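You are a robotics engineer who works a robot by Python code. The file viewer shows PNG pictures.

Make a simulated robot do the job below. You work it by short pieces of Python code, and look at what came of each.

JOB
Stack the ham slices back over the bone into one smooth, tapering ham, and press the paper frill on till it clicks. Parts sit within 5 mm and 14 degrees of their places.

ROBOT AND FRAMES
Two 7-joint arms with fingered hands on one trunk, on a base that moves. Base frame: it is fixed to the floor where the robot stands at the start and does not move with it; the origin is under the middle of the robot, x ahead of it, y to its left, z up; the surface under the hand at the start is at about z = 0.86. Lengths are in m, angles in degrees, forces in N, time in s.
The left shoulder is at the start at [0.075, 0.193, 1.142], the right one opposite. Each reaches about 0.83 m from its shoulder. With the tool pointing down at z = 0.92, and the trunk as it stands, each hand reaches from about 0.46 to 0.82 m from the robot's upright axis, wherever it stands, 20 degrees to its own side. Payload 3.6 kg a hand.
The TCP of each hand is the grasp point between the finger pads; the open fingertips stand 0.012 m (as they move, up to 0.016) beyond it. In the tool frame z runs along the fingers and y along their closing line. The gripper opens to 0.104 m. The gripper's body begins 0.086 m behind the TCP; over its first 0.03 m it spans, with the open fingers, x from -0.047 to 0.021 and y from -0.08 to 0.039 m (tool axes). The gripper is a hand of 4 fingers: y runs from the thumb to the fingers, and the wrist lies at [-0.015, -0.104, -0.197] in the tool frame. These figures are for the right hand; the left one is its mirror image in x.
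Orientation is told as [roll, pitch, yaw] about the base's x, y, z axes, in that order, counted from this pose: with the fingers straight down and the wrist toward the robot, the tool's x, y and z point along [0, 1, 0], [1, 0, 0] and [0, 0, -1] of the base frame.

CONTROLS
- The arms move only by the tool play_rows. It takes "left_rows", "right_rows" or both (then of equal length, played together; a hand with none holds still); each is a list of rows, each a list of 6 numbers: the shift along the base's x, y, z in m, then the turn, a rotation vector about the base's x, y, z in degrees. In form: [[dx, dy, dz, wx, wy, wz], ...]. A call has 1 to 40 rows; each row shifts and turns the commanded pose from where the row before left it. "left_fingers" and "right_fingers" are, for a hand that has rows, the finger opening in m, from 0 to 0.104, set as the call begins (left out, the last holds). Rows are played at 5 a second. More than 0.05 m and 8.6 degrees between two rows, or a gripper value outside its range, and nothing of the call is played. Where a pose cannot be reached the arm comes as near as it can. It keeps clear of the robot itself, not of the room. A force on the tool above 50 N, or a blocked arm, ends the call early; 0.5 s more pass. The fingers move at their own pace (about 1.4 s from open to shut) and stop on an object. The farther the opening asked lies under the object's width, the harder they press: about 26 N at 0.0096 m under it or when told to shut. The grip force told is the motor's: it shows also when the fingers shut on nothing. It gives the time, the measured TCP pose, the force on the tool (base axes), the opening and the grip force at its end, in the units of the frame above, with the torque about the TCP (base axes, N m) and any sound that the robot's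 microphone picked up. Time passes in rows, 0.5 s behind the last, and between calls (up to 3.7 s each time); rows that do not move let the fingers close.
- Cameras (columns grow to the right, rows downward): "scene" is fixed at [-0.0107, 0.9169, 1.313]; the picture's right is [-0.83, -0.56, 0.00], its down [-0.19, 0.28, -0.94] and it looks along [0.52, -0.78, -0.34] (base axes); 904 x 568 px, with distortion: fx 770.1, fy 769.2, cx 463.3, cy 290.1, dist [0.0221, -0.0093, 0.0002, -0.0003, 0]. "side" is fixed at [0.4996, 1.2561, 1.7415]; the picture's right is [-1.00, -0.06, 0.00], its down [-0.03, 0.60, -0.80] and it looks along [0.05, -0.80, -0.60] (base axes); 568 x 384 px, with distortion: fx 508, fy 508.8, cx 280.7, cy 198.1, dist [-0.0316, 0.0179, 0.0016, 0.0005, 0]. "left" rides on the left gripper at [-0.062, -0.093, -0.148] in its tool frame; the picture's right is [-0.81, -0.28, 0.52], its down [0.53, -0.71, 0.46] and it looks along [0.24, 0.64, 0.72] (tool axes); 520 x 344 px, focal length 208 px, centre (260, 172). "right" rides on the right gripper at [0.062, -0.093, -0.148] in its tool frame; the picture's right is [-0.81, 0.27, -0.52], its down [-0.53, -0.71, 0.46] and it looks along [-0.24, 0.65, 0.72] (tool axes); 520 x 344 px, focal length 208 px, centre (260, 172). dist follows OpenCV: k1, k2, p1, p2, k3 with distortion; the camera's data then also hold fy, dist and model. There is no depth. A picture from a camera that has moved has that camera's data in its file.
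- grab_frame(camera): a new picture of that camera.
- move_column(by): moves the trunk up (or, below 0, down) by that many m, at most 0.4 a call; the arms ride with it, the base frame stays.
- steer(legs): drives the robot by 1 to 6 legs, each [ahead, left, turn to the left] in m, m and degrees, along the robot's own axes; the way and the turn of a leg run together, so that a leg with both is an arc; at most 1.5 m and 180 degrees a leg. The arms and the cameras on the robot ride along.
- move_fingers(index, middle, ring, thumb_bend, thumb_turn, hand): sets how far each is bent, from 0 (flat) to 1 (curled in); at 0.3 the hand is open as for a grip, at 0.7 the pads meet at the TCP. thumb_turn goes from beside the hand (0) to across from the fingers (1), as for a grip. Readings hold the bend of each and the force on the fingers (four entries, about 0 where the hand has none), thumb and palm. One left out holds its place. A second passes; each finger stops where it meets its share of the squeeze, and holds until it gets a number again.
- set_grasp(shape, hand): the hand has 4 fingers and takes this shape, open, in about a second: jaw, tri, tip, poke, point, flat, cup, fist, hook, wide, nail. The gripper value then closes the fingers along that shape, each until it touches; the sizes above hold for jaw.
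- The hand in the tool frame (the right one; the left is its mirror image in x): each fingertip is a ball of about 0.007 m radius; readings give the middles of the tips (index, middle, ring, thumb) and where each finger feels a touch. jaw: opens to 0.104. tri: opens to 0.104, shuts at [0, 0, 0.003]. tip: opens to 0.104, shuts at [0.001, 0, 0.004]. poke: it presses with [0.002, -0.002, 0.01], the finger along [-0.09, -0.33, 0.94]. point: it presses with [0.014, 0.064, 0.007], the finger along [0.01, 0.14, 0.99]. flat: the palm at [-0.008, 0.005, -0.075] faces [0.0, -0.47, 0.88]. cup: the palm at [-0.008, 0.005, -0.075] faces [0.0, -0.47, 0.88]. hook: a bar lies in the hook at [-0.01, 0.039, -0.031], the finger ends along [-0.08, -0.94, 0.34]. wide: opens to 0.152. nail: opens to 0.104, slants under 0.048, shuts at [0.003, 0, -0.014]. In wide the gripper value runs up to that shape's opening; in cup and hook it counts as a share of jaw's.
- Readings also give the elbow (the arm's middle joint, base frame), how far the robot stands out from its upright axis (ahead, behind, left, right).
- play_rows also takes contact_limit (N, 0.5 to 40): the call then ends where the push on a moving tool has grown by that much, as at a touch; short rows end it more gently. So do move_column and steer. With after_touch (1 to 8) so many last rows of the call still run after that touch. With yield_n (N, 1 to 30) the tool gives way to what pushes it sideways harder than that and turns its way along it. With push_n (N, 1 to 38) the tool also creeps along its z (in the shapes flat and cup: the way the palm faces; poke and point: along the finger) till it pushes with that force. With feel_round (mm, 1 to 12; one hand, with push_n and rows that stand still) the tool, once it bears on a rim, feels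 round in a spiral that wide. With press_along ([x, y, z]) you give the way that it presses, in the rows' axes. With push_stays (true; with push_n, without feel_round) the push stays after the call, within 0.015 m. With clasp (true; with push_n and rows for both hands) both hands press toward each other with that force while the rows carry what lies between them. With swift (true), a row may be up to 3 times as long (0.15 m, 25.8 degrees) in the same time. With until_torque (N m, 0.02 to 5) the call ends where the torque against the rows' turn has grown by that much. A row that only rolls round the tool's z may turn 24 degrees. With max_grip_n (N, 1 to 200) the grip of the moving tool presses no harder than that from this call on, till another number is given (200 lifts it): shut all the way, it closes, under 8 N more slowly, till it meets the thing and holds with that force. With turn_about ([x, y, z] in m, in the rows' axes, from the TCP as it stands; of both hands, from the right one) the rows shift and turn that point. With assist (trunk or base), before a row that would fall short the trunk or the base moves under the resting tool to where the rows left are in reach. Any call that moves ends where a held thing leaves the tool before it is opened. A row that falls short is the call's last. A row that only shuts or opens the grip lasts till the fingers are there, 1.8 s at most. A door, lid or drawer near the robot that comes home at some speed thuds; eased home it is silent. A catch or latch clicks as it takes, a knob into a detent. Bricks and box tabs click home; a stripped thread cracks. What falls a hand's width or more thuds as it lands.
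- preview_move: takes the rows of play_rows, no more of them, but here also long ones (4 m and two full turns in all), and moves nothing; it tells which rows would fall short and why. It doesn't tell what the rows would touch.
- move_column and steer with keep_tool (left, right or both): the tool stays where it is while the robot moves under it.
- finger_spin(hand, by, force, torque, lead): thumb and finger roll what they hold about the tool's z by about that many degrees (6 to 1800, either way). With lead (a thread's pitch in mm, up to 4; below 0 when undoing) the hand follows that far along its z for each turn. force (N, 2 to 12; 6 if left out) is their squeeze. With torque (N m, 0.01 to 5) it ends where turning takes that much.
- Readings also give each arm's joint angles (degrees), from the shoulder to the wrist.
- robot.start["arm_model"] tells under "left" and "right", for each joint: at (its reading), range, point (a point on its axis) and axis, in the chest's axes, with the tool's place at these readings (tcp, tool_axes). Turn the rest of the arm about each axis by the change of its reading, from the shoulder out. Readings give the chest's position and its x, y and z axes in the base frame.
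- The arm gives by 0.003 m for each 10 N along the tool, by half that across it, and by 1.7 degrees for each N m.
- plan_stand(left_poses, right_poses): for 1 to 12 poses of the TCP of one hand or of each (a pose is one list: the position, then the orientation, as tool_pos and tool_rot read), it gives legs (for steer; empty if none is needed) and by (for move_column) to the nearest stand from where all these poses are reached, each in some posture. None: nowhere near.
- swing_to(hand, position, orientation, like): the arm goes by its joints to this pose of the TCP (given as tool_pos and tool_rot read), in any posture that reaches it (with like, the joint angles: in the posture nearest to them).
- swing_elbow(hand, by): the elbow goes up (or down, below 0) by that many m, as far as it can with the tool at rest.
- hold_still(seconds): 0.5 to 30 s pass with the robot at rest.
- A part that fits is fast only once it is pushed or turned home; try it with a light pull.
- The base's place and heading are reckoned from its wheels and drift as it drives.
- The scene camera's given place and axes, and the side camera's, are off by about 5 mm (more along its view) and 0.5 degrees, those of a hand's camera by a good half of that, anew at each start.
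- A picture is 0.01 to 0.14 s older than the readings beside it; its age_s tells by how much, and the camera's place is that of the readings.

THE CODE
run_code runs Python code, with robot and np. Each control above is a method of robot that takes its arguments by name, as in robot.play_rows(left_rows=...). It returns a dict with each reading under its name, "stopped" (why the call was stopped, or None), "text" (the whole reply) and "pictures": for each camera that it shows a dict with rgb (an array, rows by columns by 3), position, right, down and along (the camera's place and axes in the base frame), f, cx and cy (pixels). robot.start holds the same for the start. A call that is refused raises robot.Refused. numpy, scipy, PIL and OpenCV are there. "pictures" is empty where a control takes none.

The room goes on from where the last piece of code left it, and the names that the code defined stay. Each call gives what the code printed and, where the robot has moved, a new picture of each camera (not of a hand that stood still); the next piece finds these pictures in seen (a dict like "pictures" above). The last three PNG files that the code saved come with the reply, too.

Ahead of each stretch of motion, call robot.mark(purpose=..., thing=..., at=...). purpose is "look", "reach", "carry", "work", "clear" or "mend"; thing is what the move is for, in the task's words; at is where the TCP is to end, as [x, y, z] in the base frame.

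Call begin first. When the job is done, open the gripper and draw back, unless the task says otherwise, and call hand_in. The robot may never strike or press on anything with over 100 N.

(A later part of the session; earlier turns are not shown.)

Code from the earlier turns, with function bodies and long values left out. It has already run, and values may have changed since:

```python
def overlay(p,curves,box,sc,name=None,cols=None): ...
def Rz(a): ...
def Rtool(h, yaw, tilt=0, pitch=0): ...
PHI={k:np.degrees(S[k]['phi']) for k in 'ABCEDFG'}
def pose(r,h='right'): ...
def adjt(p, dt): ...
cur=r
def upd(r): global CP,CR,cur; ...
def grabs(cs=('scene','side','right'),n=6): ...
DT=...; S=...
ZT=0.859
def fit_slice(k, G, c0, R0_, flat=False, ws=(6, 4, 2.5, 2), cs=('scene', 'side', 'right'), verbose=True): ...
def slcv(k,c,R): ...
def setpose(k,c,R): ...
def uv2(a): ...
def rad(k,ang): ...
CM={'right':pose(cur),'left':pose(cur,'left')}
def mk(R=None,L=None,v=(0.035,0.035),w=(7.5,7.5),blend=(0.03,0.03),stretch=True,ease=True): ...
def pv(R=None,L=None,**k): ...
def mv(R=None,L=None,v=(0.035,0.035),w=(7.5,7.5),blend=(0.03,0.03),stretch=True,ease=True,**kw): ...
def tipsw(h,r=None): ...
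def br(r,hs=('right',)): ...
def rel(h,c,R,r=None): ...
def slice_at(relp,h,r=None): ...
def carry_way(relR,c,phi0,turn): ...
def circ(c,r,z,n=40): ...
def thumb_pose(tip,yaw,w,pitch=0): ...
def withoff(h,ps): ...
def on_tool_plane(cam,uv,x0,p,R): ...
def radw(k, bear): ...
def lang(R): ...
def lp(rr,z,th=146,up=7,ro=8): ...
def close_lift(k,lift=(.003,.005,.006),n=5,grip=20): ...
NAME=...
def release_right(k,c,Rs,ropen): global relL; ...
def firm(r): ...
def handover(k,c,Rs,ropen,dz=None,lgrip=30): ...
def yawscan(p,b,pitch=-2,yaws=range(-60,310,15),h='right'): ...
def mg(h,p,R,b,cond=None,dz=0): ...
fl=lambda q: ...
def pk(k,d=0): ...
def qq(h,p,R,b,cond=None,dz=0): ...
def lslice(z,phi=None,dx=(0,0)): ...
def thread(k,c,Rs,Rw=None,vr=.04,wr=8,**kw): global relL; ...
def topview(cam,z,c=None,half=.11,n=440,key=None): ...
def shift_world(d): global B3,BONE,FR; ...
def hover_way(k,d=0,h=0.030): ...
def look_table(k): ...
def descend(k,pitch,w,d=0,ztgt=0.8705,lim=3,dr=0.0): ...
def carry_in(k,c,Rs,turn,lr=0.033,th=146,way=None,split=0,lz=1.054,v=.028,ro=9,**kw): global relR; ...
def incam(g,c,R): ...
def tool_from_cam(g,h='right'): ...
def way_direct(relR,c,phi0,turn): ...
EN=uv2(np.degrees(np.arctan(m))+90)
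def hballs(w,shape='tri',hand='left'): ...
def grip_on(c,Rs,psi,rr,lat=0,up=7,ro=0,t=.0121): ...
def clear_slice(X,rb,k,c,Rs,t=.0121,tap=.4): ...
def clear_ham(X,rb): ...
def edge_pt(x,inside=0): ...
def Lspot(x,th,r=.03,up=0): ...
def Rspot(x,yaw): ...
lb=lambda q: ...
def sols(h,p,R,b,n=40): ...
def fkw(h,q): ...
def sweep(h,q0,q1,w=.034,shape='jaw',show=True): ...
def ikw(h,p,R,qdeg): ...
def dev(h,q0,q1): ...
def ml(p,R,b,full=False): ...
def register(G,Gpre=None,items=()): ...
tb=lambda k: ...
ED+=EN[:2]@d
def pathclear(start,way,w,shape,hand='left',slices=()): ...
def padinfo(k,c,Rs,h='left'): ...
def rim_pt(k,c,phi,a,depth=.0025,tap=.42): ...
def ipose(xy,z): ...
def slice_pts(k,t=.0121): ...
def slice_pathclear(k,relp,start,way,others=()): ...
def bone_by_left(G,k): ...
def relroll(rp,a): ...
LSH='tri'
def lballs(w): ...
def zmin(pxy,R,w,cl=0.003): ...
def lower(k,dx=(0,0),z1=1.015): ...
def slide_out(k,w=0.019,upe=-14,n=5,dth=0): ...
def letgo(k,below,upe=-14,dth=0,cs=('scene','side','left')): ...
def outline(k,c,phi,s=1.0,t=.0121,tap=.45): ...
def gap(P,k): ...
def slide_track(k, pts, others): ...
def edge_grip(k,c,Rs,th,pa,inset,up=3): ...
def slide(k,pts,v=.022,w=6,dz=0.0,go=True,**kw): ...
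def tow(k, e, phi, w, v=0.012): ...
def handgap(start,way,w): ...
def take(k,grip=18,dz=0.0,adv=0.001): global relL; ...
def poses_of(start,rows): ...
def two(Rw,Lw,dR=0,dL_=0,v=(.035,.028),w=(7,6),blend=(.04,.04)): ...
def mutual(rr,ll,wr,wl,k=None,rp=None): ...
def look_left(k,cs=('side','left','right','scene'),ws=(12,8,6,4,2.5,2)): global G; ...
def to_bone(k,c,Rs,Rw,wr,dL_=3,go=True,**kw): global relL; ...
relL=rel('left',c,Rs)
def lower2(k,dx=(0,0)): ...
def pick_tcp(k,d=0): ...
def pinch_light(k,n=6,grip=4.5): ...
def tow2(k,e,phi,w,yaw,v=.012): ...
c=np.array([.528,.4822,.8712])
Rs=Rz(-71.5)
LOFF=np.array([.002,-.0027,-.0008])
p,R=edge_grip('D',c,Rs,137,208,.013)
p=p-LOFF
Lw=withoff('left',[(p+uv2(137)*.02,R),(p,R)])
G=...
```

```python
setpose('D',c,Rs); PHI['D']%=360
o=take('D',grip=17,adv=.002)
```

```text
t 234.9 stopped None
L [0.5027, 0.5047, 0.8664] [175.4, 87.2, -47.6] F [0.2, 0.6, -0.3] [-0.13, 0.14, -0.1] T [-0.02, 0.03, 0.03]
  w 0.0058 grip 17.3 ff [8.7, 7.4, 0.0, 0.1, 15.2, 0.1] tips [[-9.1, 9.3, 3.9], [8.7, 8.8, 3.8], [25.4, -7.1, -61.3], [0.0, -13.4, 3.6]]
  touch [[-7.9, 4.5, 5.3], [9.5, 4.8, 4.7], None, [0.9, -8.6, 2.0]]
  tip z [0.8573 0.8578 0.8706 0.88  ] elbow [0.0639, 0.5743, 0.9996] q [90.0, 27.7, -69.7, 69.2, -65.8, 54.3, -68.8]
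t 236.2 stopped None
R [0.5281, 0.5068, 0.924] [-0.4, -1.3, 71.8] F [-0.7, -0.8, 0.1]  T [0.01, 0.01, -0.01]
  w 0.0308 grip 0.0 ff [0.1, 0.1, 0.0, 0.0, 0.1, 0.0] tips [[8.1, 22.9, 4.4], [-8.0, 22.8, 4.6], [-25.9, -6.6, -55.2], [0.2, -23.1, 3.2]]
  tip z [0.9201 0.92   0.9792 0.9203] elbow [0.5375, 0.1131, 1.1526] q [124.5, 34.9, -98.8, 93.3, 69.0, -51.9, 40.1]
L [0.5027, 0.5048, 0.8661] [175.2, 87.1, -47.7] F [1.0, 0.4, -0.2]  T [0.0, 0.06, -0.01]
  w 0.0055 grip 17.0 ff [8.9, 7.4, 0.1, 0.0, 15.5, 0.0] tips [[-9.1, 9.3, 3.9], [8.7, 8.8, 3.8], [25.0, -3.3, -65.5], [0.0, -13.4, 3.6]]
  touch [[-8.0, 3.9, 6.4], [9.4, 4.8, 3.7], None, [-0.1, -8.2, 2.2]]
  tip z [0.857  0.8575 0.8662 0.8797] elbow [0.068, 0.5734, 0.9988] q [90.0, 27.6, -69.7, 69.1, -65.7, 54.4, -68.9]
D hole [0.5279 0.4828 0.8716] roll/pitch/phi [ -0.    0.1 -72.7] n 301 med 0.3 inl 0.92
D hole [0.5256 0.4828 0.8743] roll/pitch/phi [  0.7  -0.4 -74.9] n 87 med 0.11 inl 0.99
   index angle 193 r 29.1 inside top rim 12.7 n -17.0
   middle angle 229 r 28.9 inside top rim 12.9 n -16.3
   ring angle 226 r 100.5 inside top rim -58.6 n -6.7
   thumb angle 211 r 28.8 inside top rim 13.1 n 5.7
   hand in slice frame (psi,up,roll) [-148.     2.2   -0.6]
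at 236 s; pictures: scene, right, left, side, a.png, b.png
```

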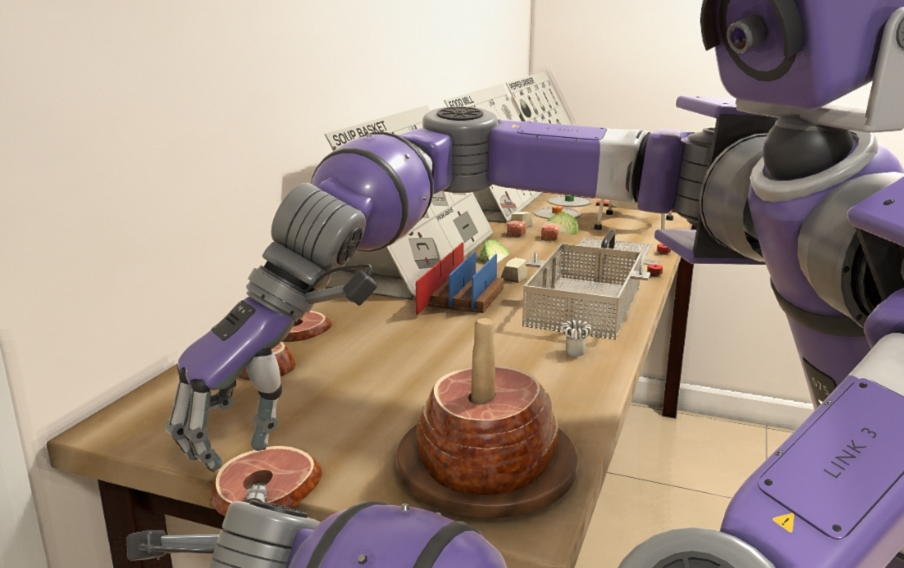

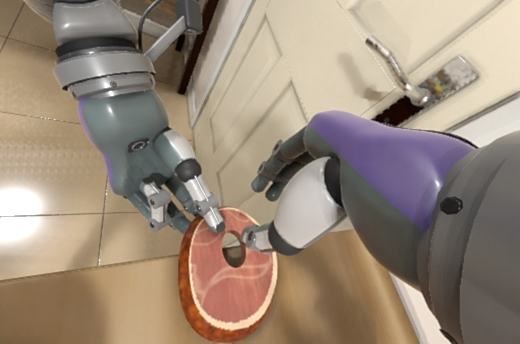

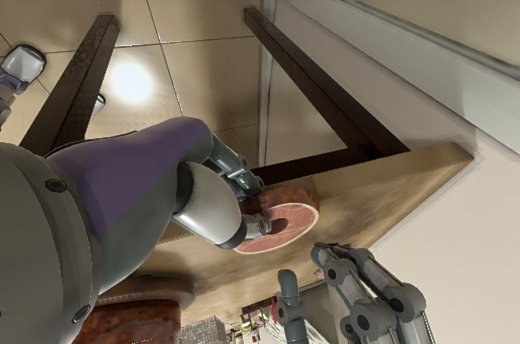

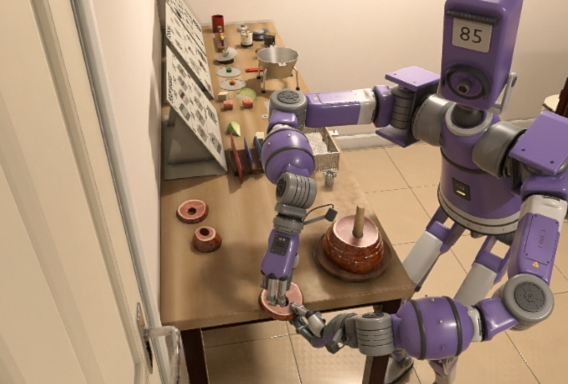

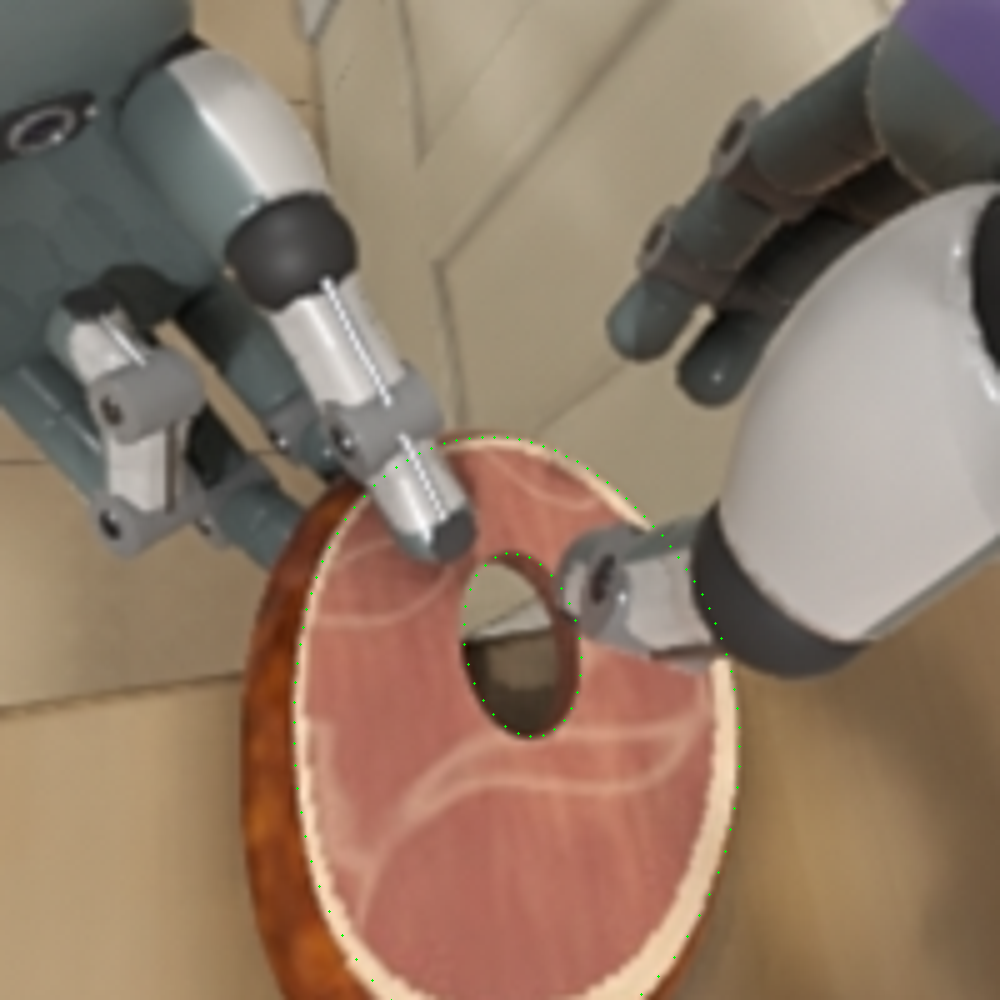

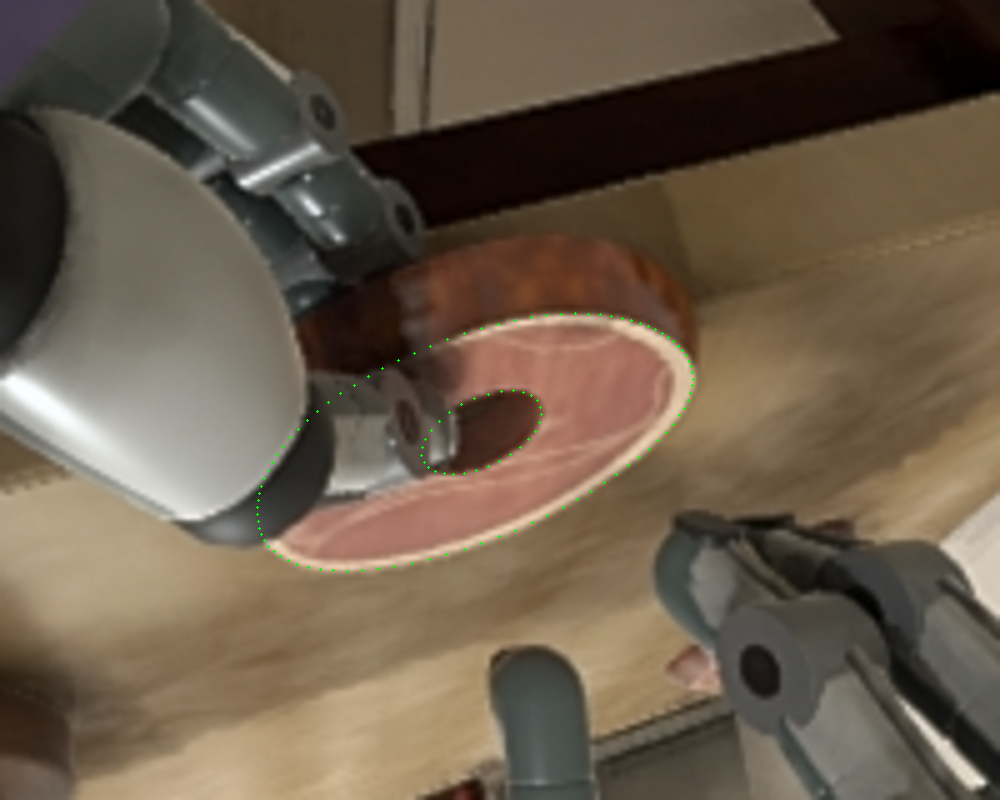

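```python
c,Rs=o[0],o[1]
PT=-79
P,u=pick_tcp('F',-30); print(P,u,pick_tcp.meat)
hw=hover_way('F',-30)
p0,R0c=CM['right']
Rw=[(np.array([0.60,0.46,0.975]),Rtool('right',70,0,-2)),(np.array([0.74,0.28,0.975]),Rtool('right',68,0,-2))]+hw
Rw=withoff('right',Rw)
to_bone('D',c,Rs,Rw,.031,dL_=4,go=False)
```

```text
[0.8042 0.1984 0.871 ] 66.49550434877217 0.018199999999999963
mutual [49, 70, 87, 100, 98, 99, 118, 145, 177, 212, 242, 261, 285, 298, 303, 309, 316, 320] slice {'bone': 20.6, 'stack': 68.0, 'board': 70.4, 'table': 0.9} hand {'bone': 16.6, 'stack': 53.7, 'board': 80.0, 'table': 7.7} right {'bone': 109.3, 'stack': 131.0, 'board': 126.4, 'table': 34.1, 'F': 21.9, 'G': 50.1} [130.8   6.   -0. ]
18 ['every row is in reach']
at 236 s; pictures: scene, side
```

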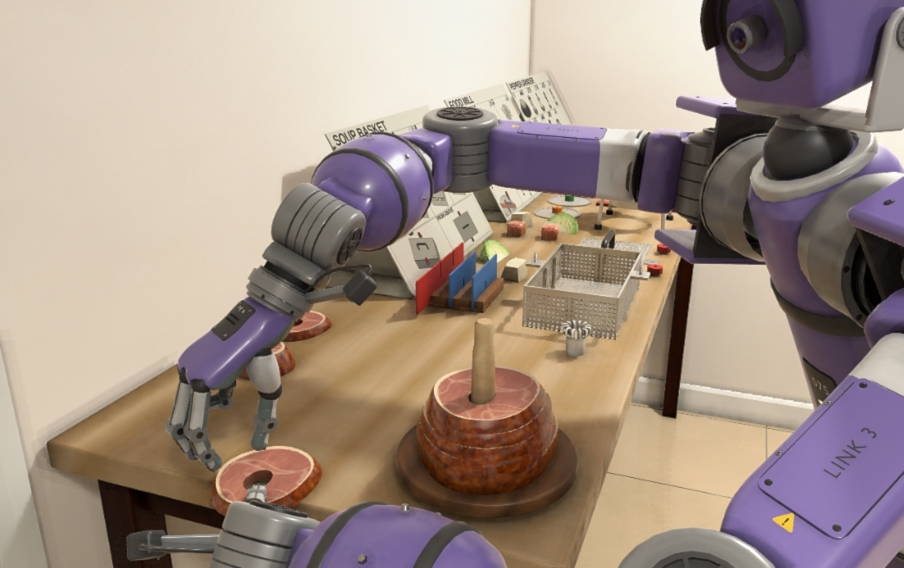

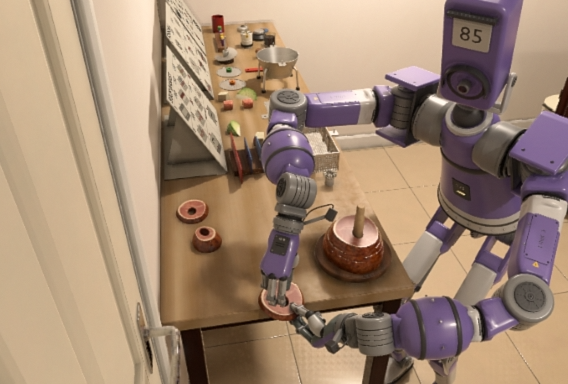

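```python
_ll=look_left
def look_left(k,cs=('side','left','scene'),ws=(12,8,6,4,2.5,2)): return _ll(k,cs,ws)
o2=to_bone('D',c,Rs,Rw,.031,dL_=4,right_fingers=0.026)
print(slice_at(relL,'left')[0])
```

```text
mutual [49, 70, 87, 100, 98, 99, 118, 145, 177, 212, 242, 261, 285, 298, 303, 309, 316, 320] slice {'bone': 20.6, 'stack': 68.0, 'board': 70.4, 'table': 0.9} hand {'bone': 16.6, 'stack': 53.7, 'board': 80.0, 'table': 7.7} right {'bone': 109.3, 'stack': 131.0, 'board': 126.4, 'table': 34.1, 'F': 21.9, 'G': 50.1} [130.8   6.   -0. ]
18 ['every row is in reach']
t 240.2 stopped None
L [0.34, 0.357, 1.0571] [-177.0, 84.1, -46.2] F [0.0, 0.7, -0.4]  T [0.05, 0.03, 0.0]
  w 0.0054 grip 16.8 ff [8.6, 7.8, 0.0, 0.0, 15.2, 0.1] tips [[-9.1, 9.3, 3.9], [8.7, 8.8, 3.8], [25.0, -3.3, -65.5], [0.0, -13.4, 3.6]]
  touch [[-8.0, 4.9, 5.0], [8.7, 4.6, 4.2], None, [-0.3, -8.0, 1.7]]
  tip z [1.0483 1.0487 1.0535 1.0708] elbow [-0.0673, 0.6201, 1.0818] q [100.5, 55.9, -66.8, 132.1, -70.7, 47.2, -27.0]
R [0.8026, 0.1976, 0.9006] [0.3, -2.0, 66.8] F [0.5, -0.1, 0.1]  T [0.02, 0.01, 0.01]
  w 0.0264 grip 0.0 ff [0.0, 0.0, 0.1, 0.1, 0.1, 0.0] tips [[8.0, 20.0, 4.2], [-9.6, 19.8, 3.9], [-25.9, -6.6, -55.2], [-0.2, -21.2, 2.5]]
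  tip z [0.8971 0.8973 0.9554 0.8974] elbow [0.5306, -0.0659, 1.1269] q [116.5, 68.4, -93.3, 62.8, 114.9, -50.0, -37.7]
D hole [0.3612 0.3332 1.0666] roll/pitch/phi [  2.6  -1.7 -81.4] n 239 med 0.31 inl 0.95
D hole [0.3612 0.3329 1.0666] roll/pitch/phi [  3.  -2. -81.] n 194 med 0.27 inl 0.97
   index angle 196 r 29.1 inside top rim 12.7 n -17.1
   middle angle 231 r 29.6 inside top rim 12.2 n -16.3
   ring angle 227 r 101.2 inside top rim -59.4 n -7.7
   thumb angle 213 r 29.4 inside top rim 12.4 n 5.7
   hand in slice frame (psi,up,roll) [-147.7    3.1   -0.9]
[0.3624 0.3326 1.0644]
at 240 s; pictures: scene, right, left, side, a.png, b.png, c.png
```

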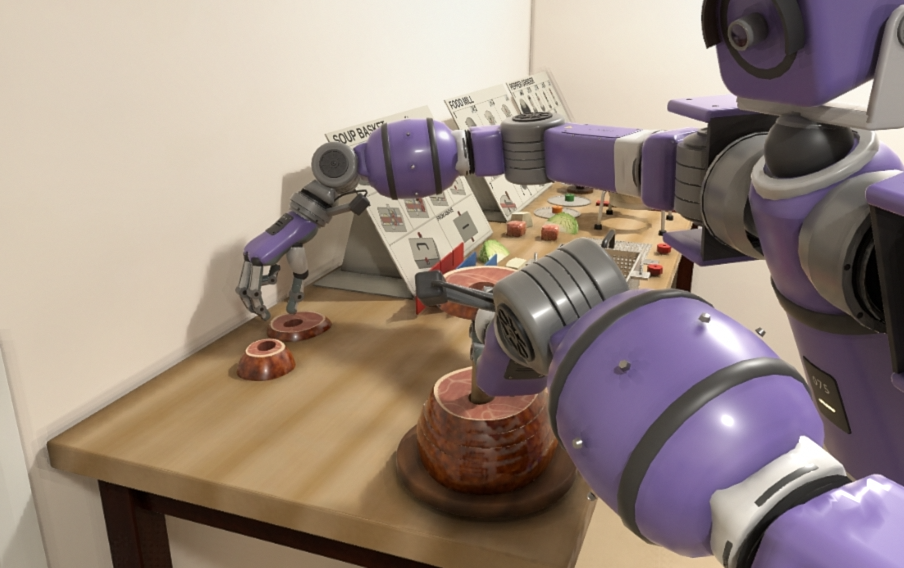

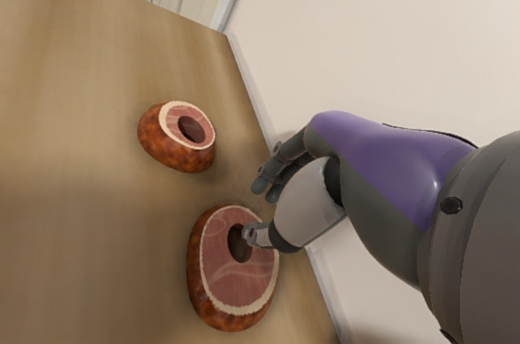

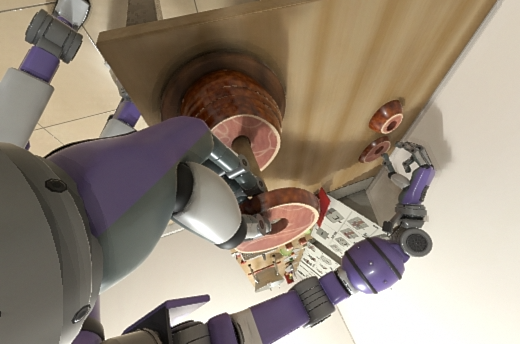

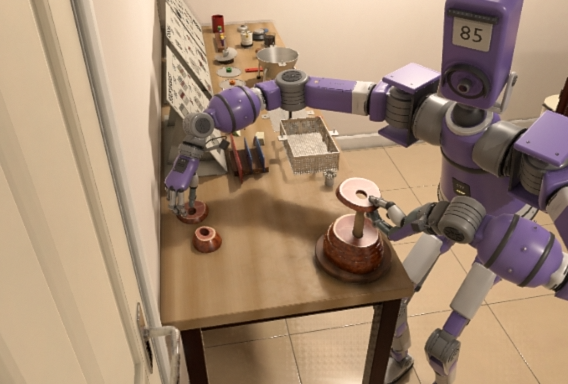

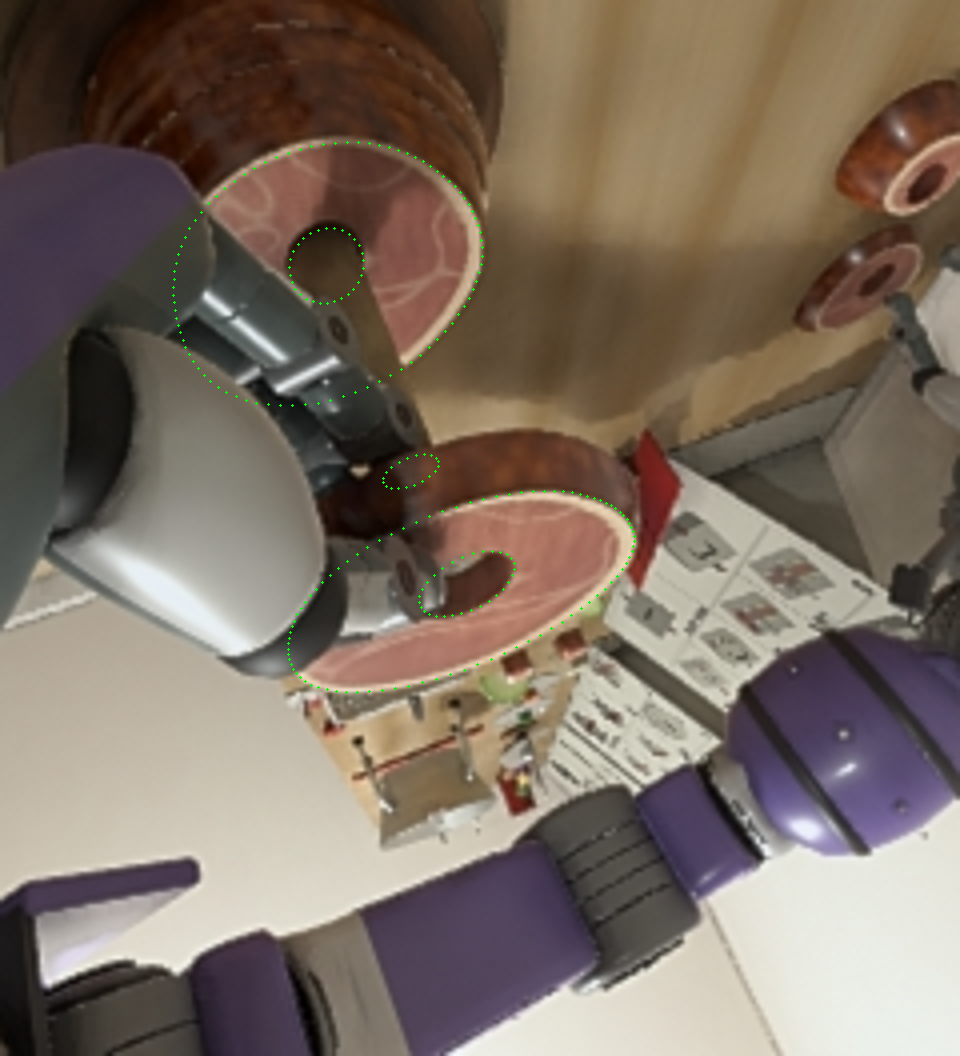

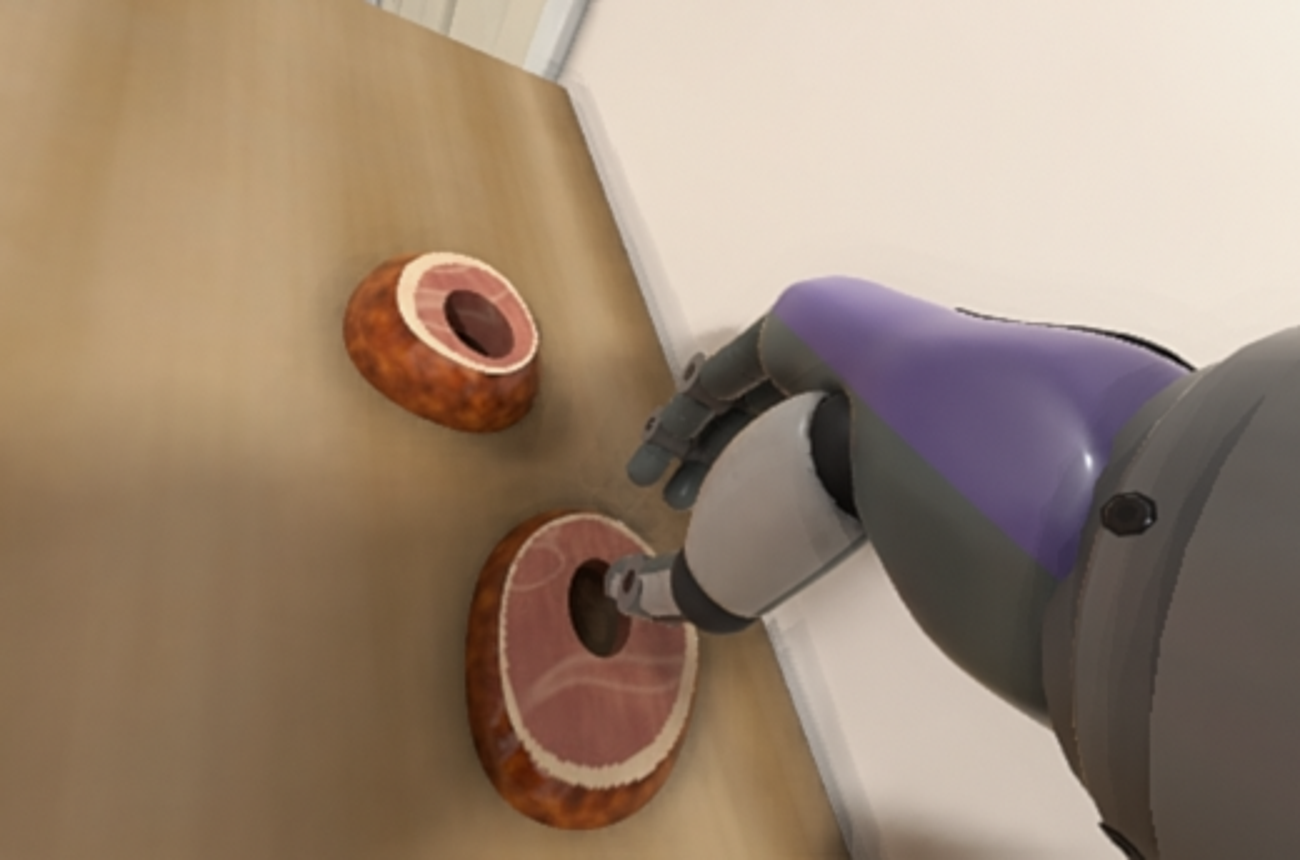

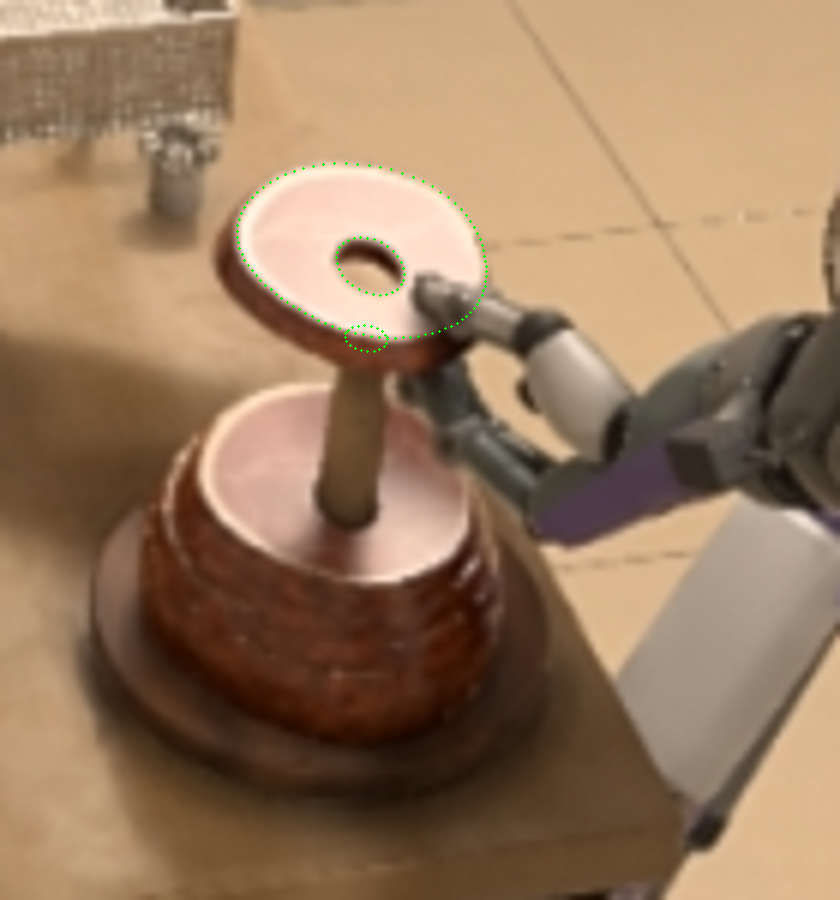

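```python
c,Rs=o2
d=bone_by_left(G,'E')
relL=rel('left',c,Rs); PT=-79.5
r=lower2('D',dx=tuple(d*.5))
o2=look_left('D')
```

```text
left cam sees stack offset [-1.1  2. ] phi -74.1
release top z 1.0105 gap 0.0467 [132.8   3.1  -0.9]
{'bone': 7.3, 'stack': 4.1, 'board': 76.6, 'table': 92.6}
rows 8 | ['every row is in reach']
t 242.9 stopped None
L [0.3343, 0.3567, 0.9997] [160.2, 86.5, -67.1] F [0.1, 0.4, -0.2]  T [0.04, 0.02, 0.01]
  w 0.0055 grip 16.6 ff [8.6, 7.6, 0.1, 0.0, 15.1, 0.0] tips [[-9.1, 9.3, 3.9], [8.7, 8.8, 3.8], [25.0, -3.3, -65.5], [0.0, -13.4, 3.6]]
  touch [[-7.4, 4.0, 4.9], [9.0, 4.7, 4.0], None, [0.2, -7.3, 2.6]]
  tip z [0.9905 0.9913 0.9997 1.0133] elbow [-0.0799, 0.6134, 1.0675] q [96.7, 57.3, -73.0, 133.3, -78.3, 43.8, -26.4]
D hole [0.3569 0.3329 1.0083] roll/pitch/phi [  1.3  -1.  -78.7] n 242 med 0.2 inl 0.95
D hole [0.3568 0.3323 1.0081] roll/pitch/phi [  1.2  -1.2 -78.5] n 182 med 0.19 inl 0.98
   index angle 195 r 30.0 inside top rim 11.8 n -17.2
   middle angle 230 r 30.5 inside top rim 11.3 n -16.2
   ring angle 226 r 101.9 inside top rim -60.0 n -5.8
   thumb angle 212 r 29.9 inside top rim 12.0 n 5.7
   hand in slice frame (psi,up,roll) [-148.5    1.8   -1.8]
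at 243 s; pictures: scene, left, side, a.png, b.png, c.png
```

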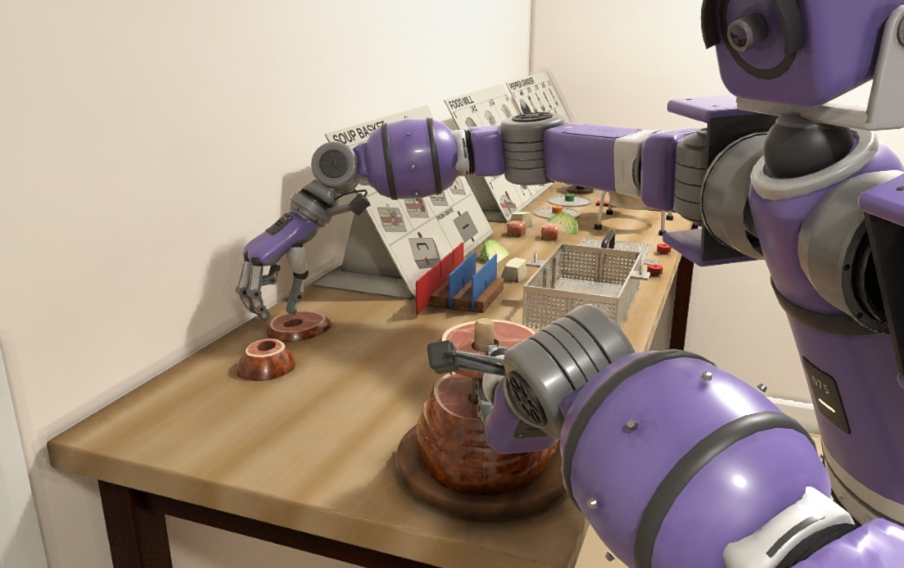

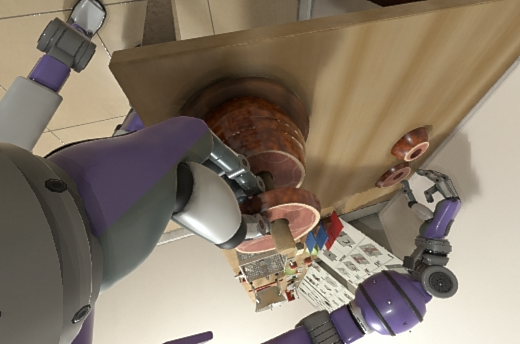

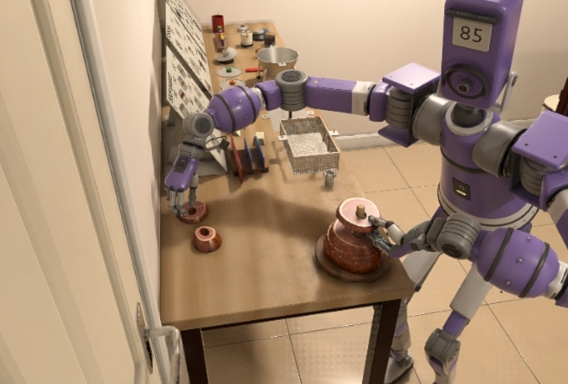

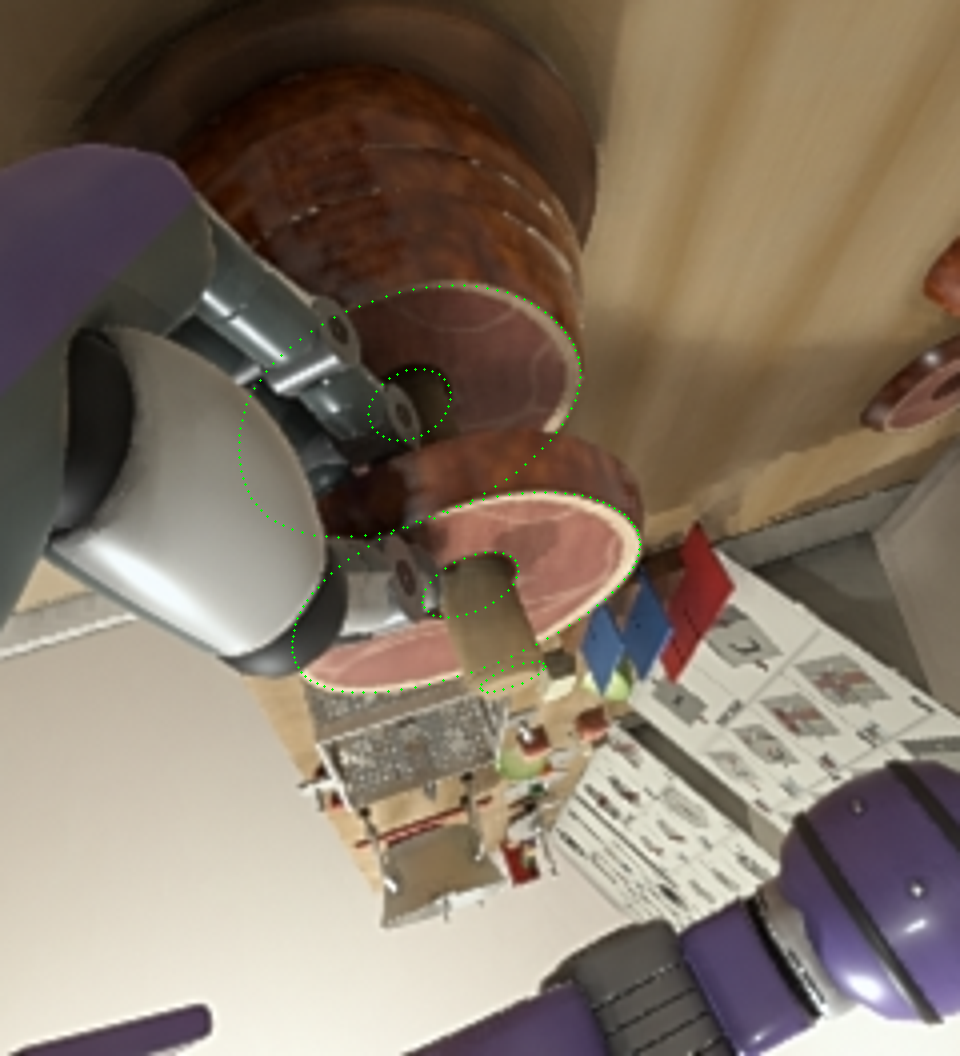

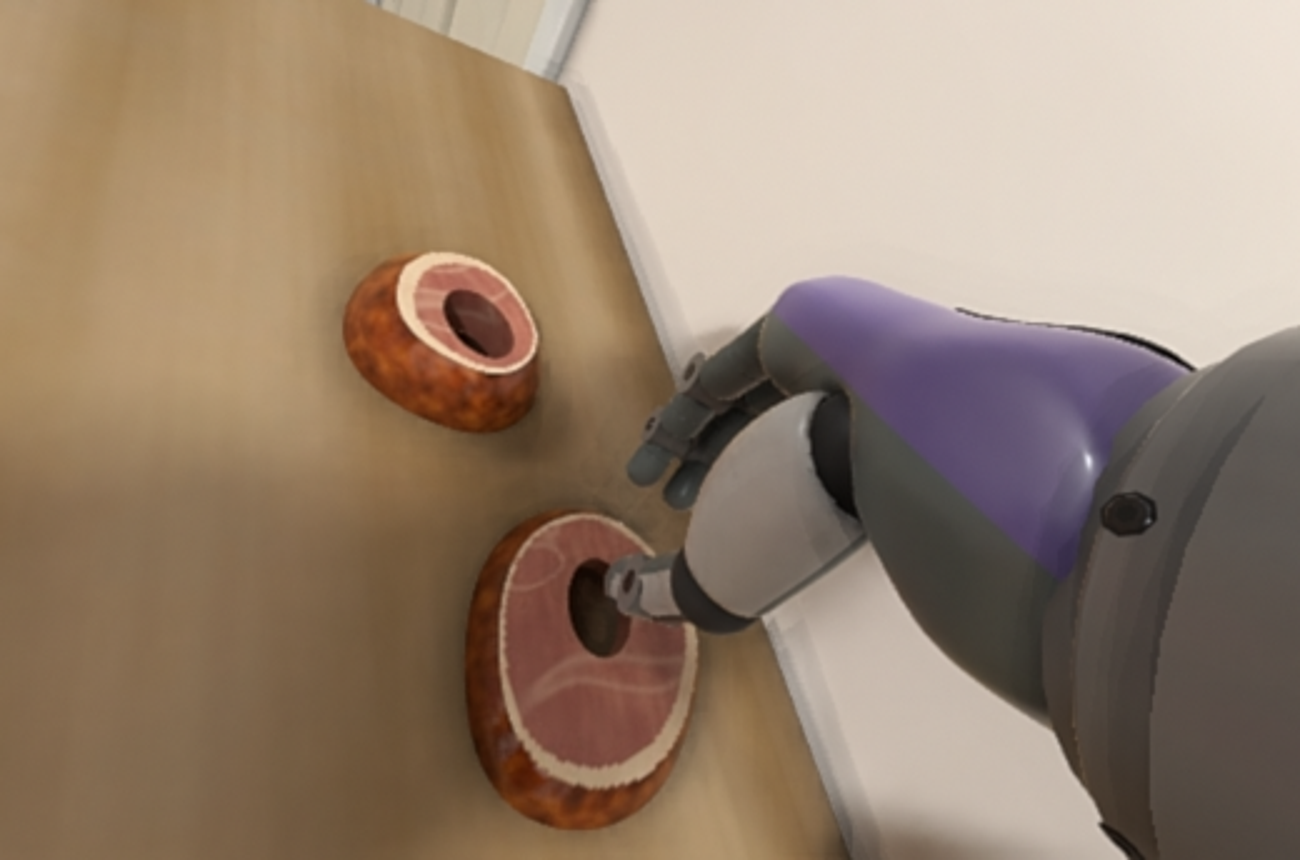

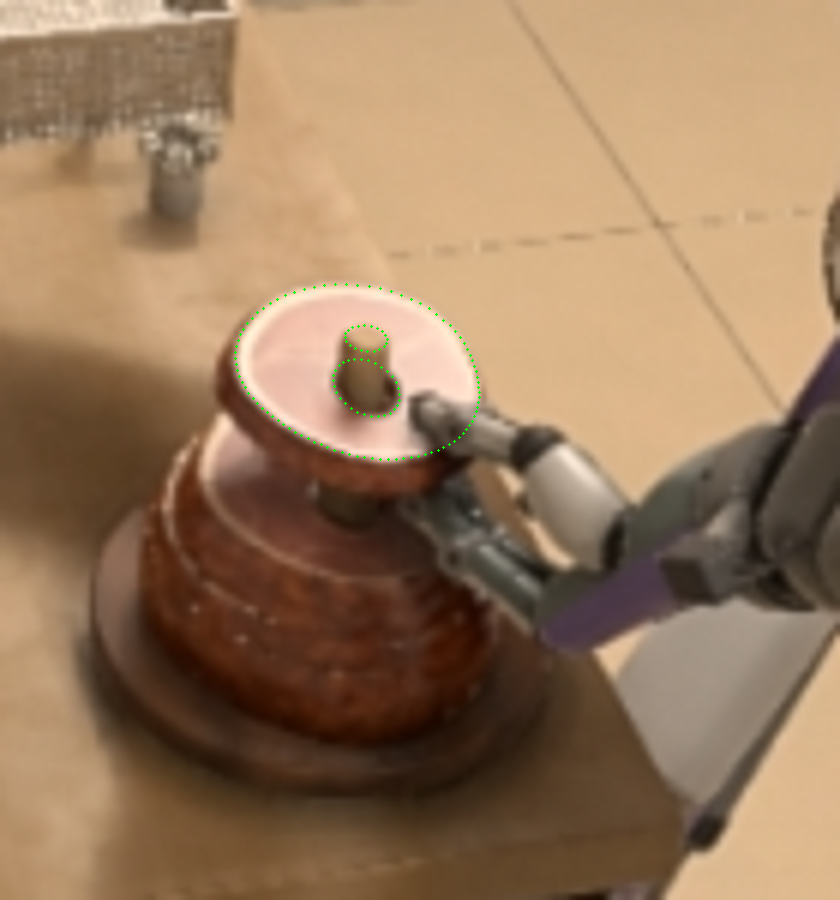

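```python
o3=letgo('D','E',dth=-12)
```

```text
[0.333  0.3593 0.9964] [132.7  -1.5  -0.9] tip above stack 0.021
[0.3317 0.362  0.9909] [132.7  -6.4  -0.7] tip above stack 0.0153
[0.3304 0.3646 0.9865] [132.7 -11.2  -0.5] tip above stack 0.0108
[0.3287 0.3677 0.9817] [132.7 -14.   -0.2] tip above stack 0.006
[0.3264 0.3713 0.9781] [132.7 -14.    0. ] tip above stack 0.0024
[0.3152 0.3902 0.9821] [132.7 -14.    0. ] tip above stack 0.0064
t 246.8 stopped None
L [0.3136, 0.389, 0.9829] [-0.6, 75.9, 132.4] F [-0.7, -0.3, 0.1]  T [0.0, 0.0, -0.03]
  w 0.0204 grip 0.0 ff [0.0, 0.0, 0.0, 0.0, 0.1, 0.0] tips [[-8.8, 17.4, 4.4], [8.6, 16.8, 4.0], [25.7, -6.4, -54.6], [-0.3, -17.4, 2.8]]
  tip z [0.965  0.9656 1.0023 0.9991] elbow [-0.0721, 0.6208, 1.0944] q [105.6, 57.3, -74.2, 132.7, -81.3, 60.8, -19.9]
D hole [0.3591 0.3323 0.9625] roll/pitch/phi [  0.3  -0.6 -74.2] n 235 med 0.2 inl 0.95
wanted z 0.9639
at 247 s; pictures: scene, left, side, a.png, b.png
```

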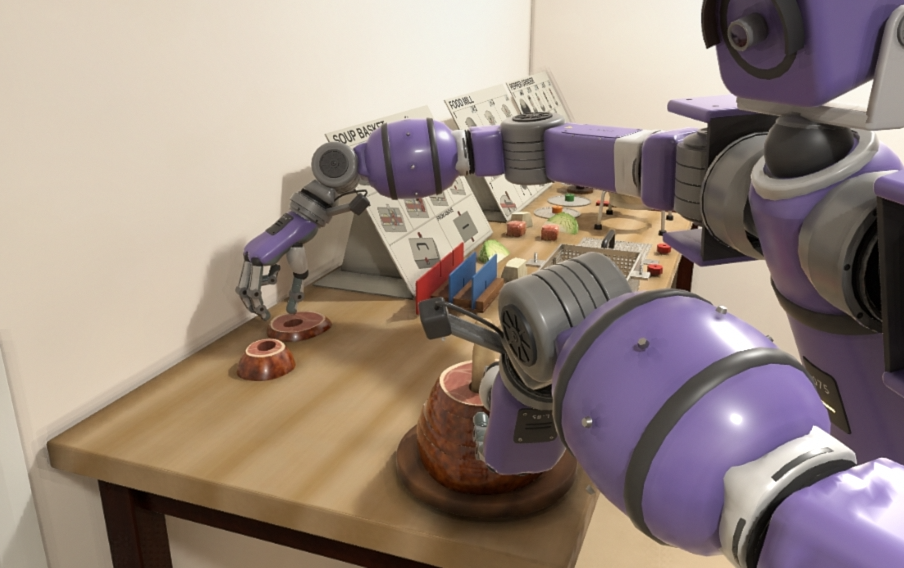

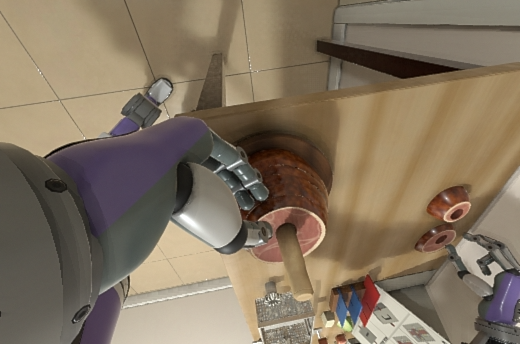

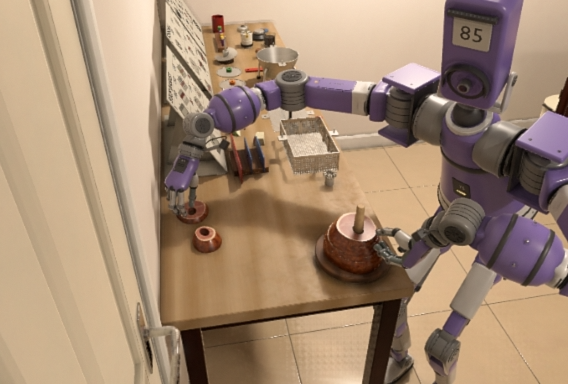

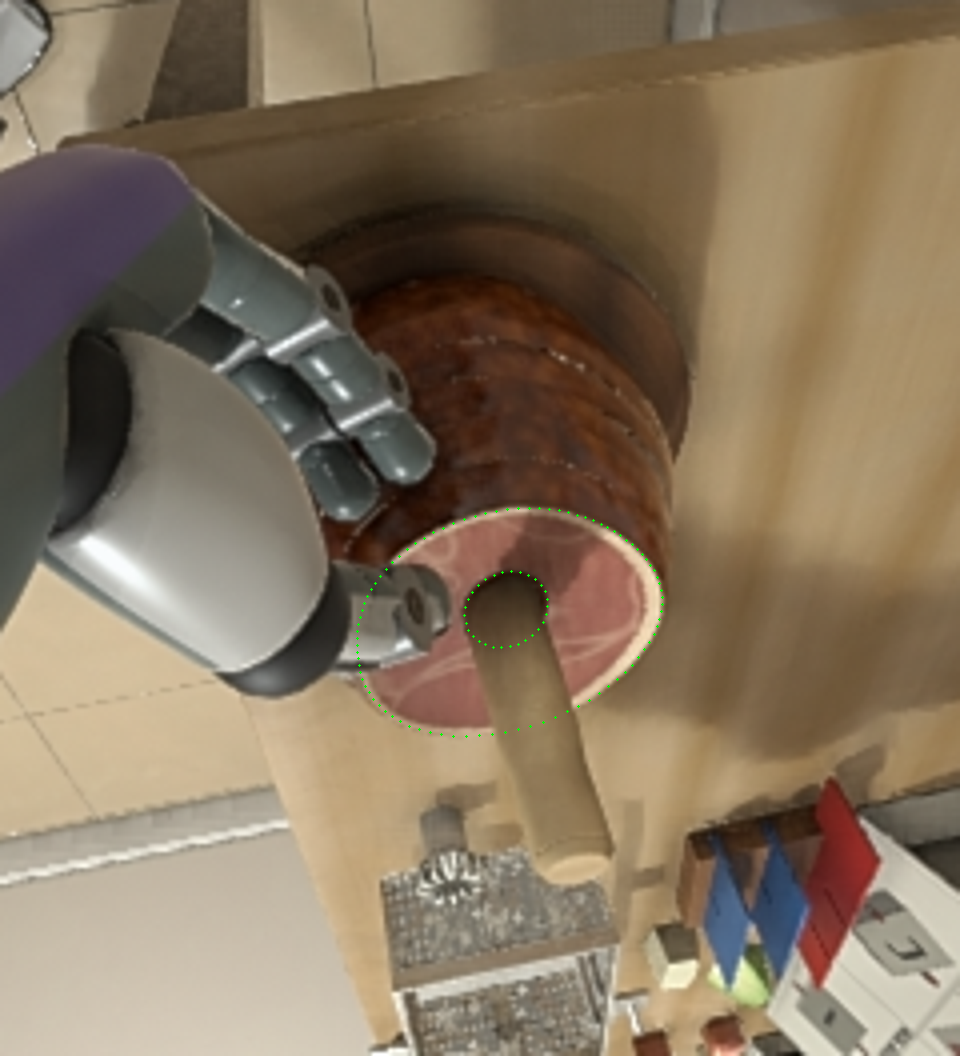

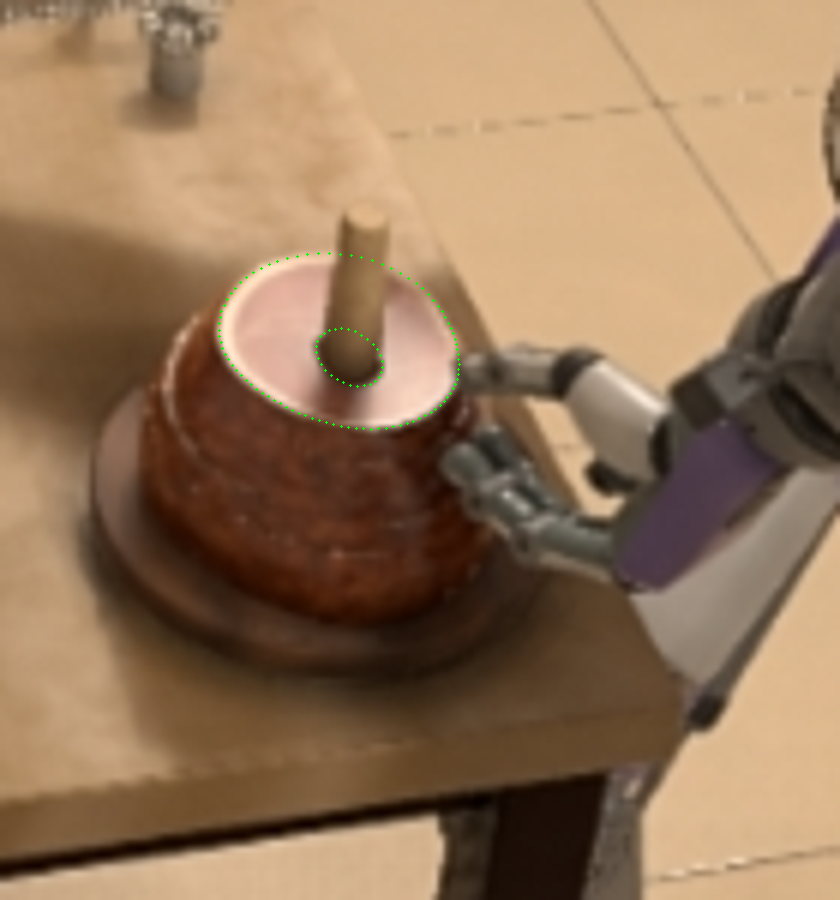

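```python
G=look_table('F'); PHI['F']%=360
c2,R2=fit_slice('F',G,*tb('F'),flat=True,cs=('scene','side'))
cG,RG=fit_slice('G',G,*tb('G'),flat=True,cs=('right',)); cG2,RG2=fit_slice('G',G,*tb('G'),flat=True,cs=('scene','side'))
overlay(adjt(G['right'],DT['right']),slcv('G',cG,RG)+slcv('F',*tb('F')),(100,80,340,340),4,'a.png')
print(pick_tcp('F',-30),pick_tcp.meat,pose(cur,'right')[0])
GF=G
```

```text
F hole [0.799  0.1741 0.8712] roll/pitch/phi [ -0.    0.  -84.9] n 110 med 0.45 inl 0.75
was [0.7976 0.1745] -83.50449565122783
F hole [0.7982 0.1734 0.8714] roll/pitch/phi [ -1.5   3.4 -80.4] n 107 med 0.29 inl 0.83
F hole [0.7975 0.1745 0.8712] roll/pitch/phi [ -0.   -0.  -82.4] n 180 med 0.11 inl 0.99
G hole [0.7431 0.2757 0.8852] roll/pitch/phi [ -0.    0.  124.7] n 112 med 0.19 inl 0.98
G hole [0.7436 0.2748 0.8852] roll/pitch/phi [ -0.    0.  124.7] n 214 med 0.1 inl 1.0
(array([0.8061, 0.1978, 0.871 ]), np.float64(425.09031389449314)) 0.018199999999999963 [0.8026 0.1976 0.9006]
at 247 s; pictures: b.png, a.png
```

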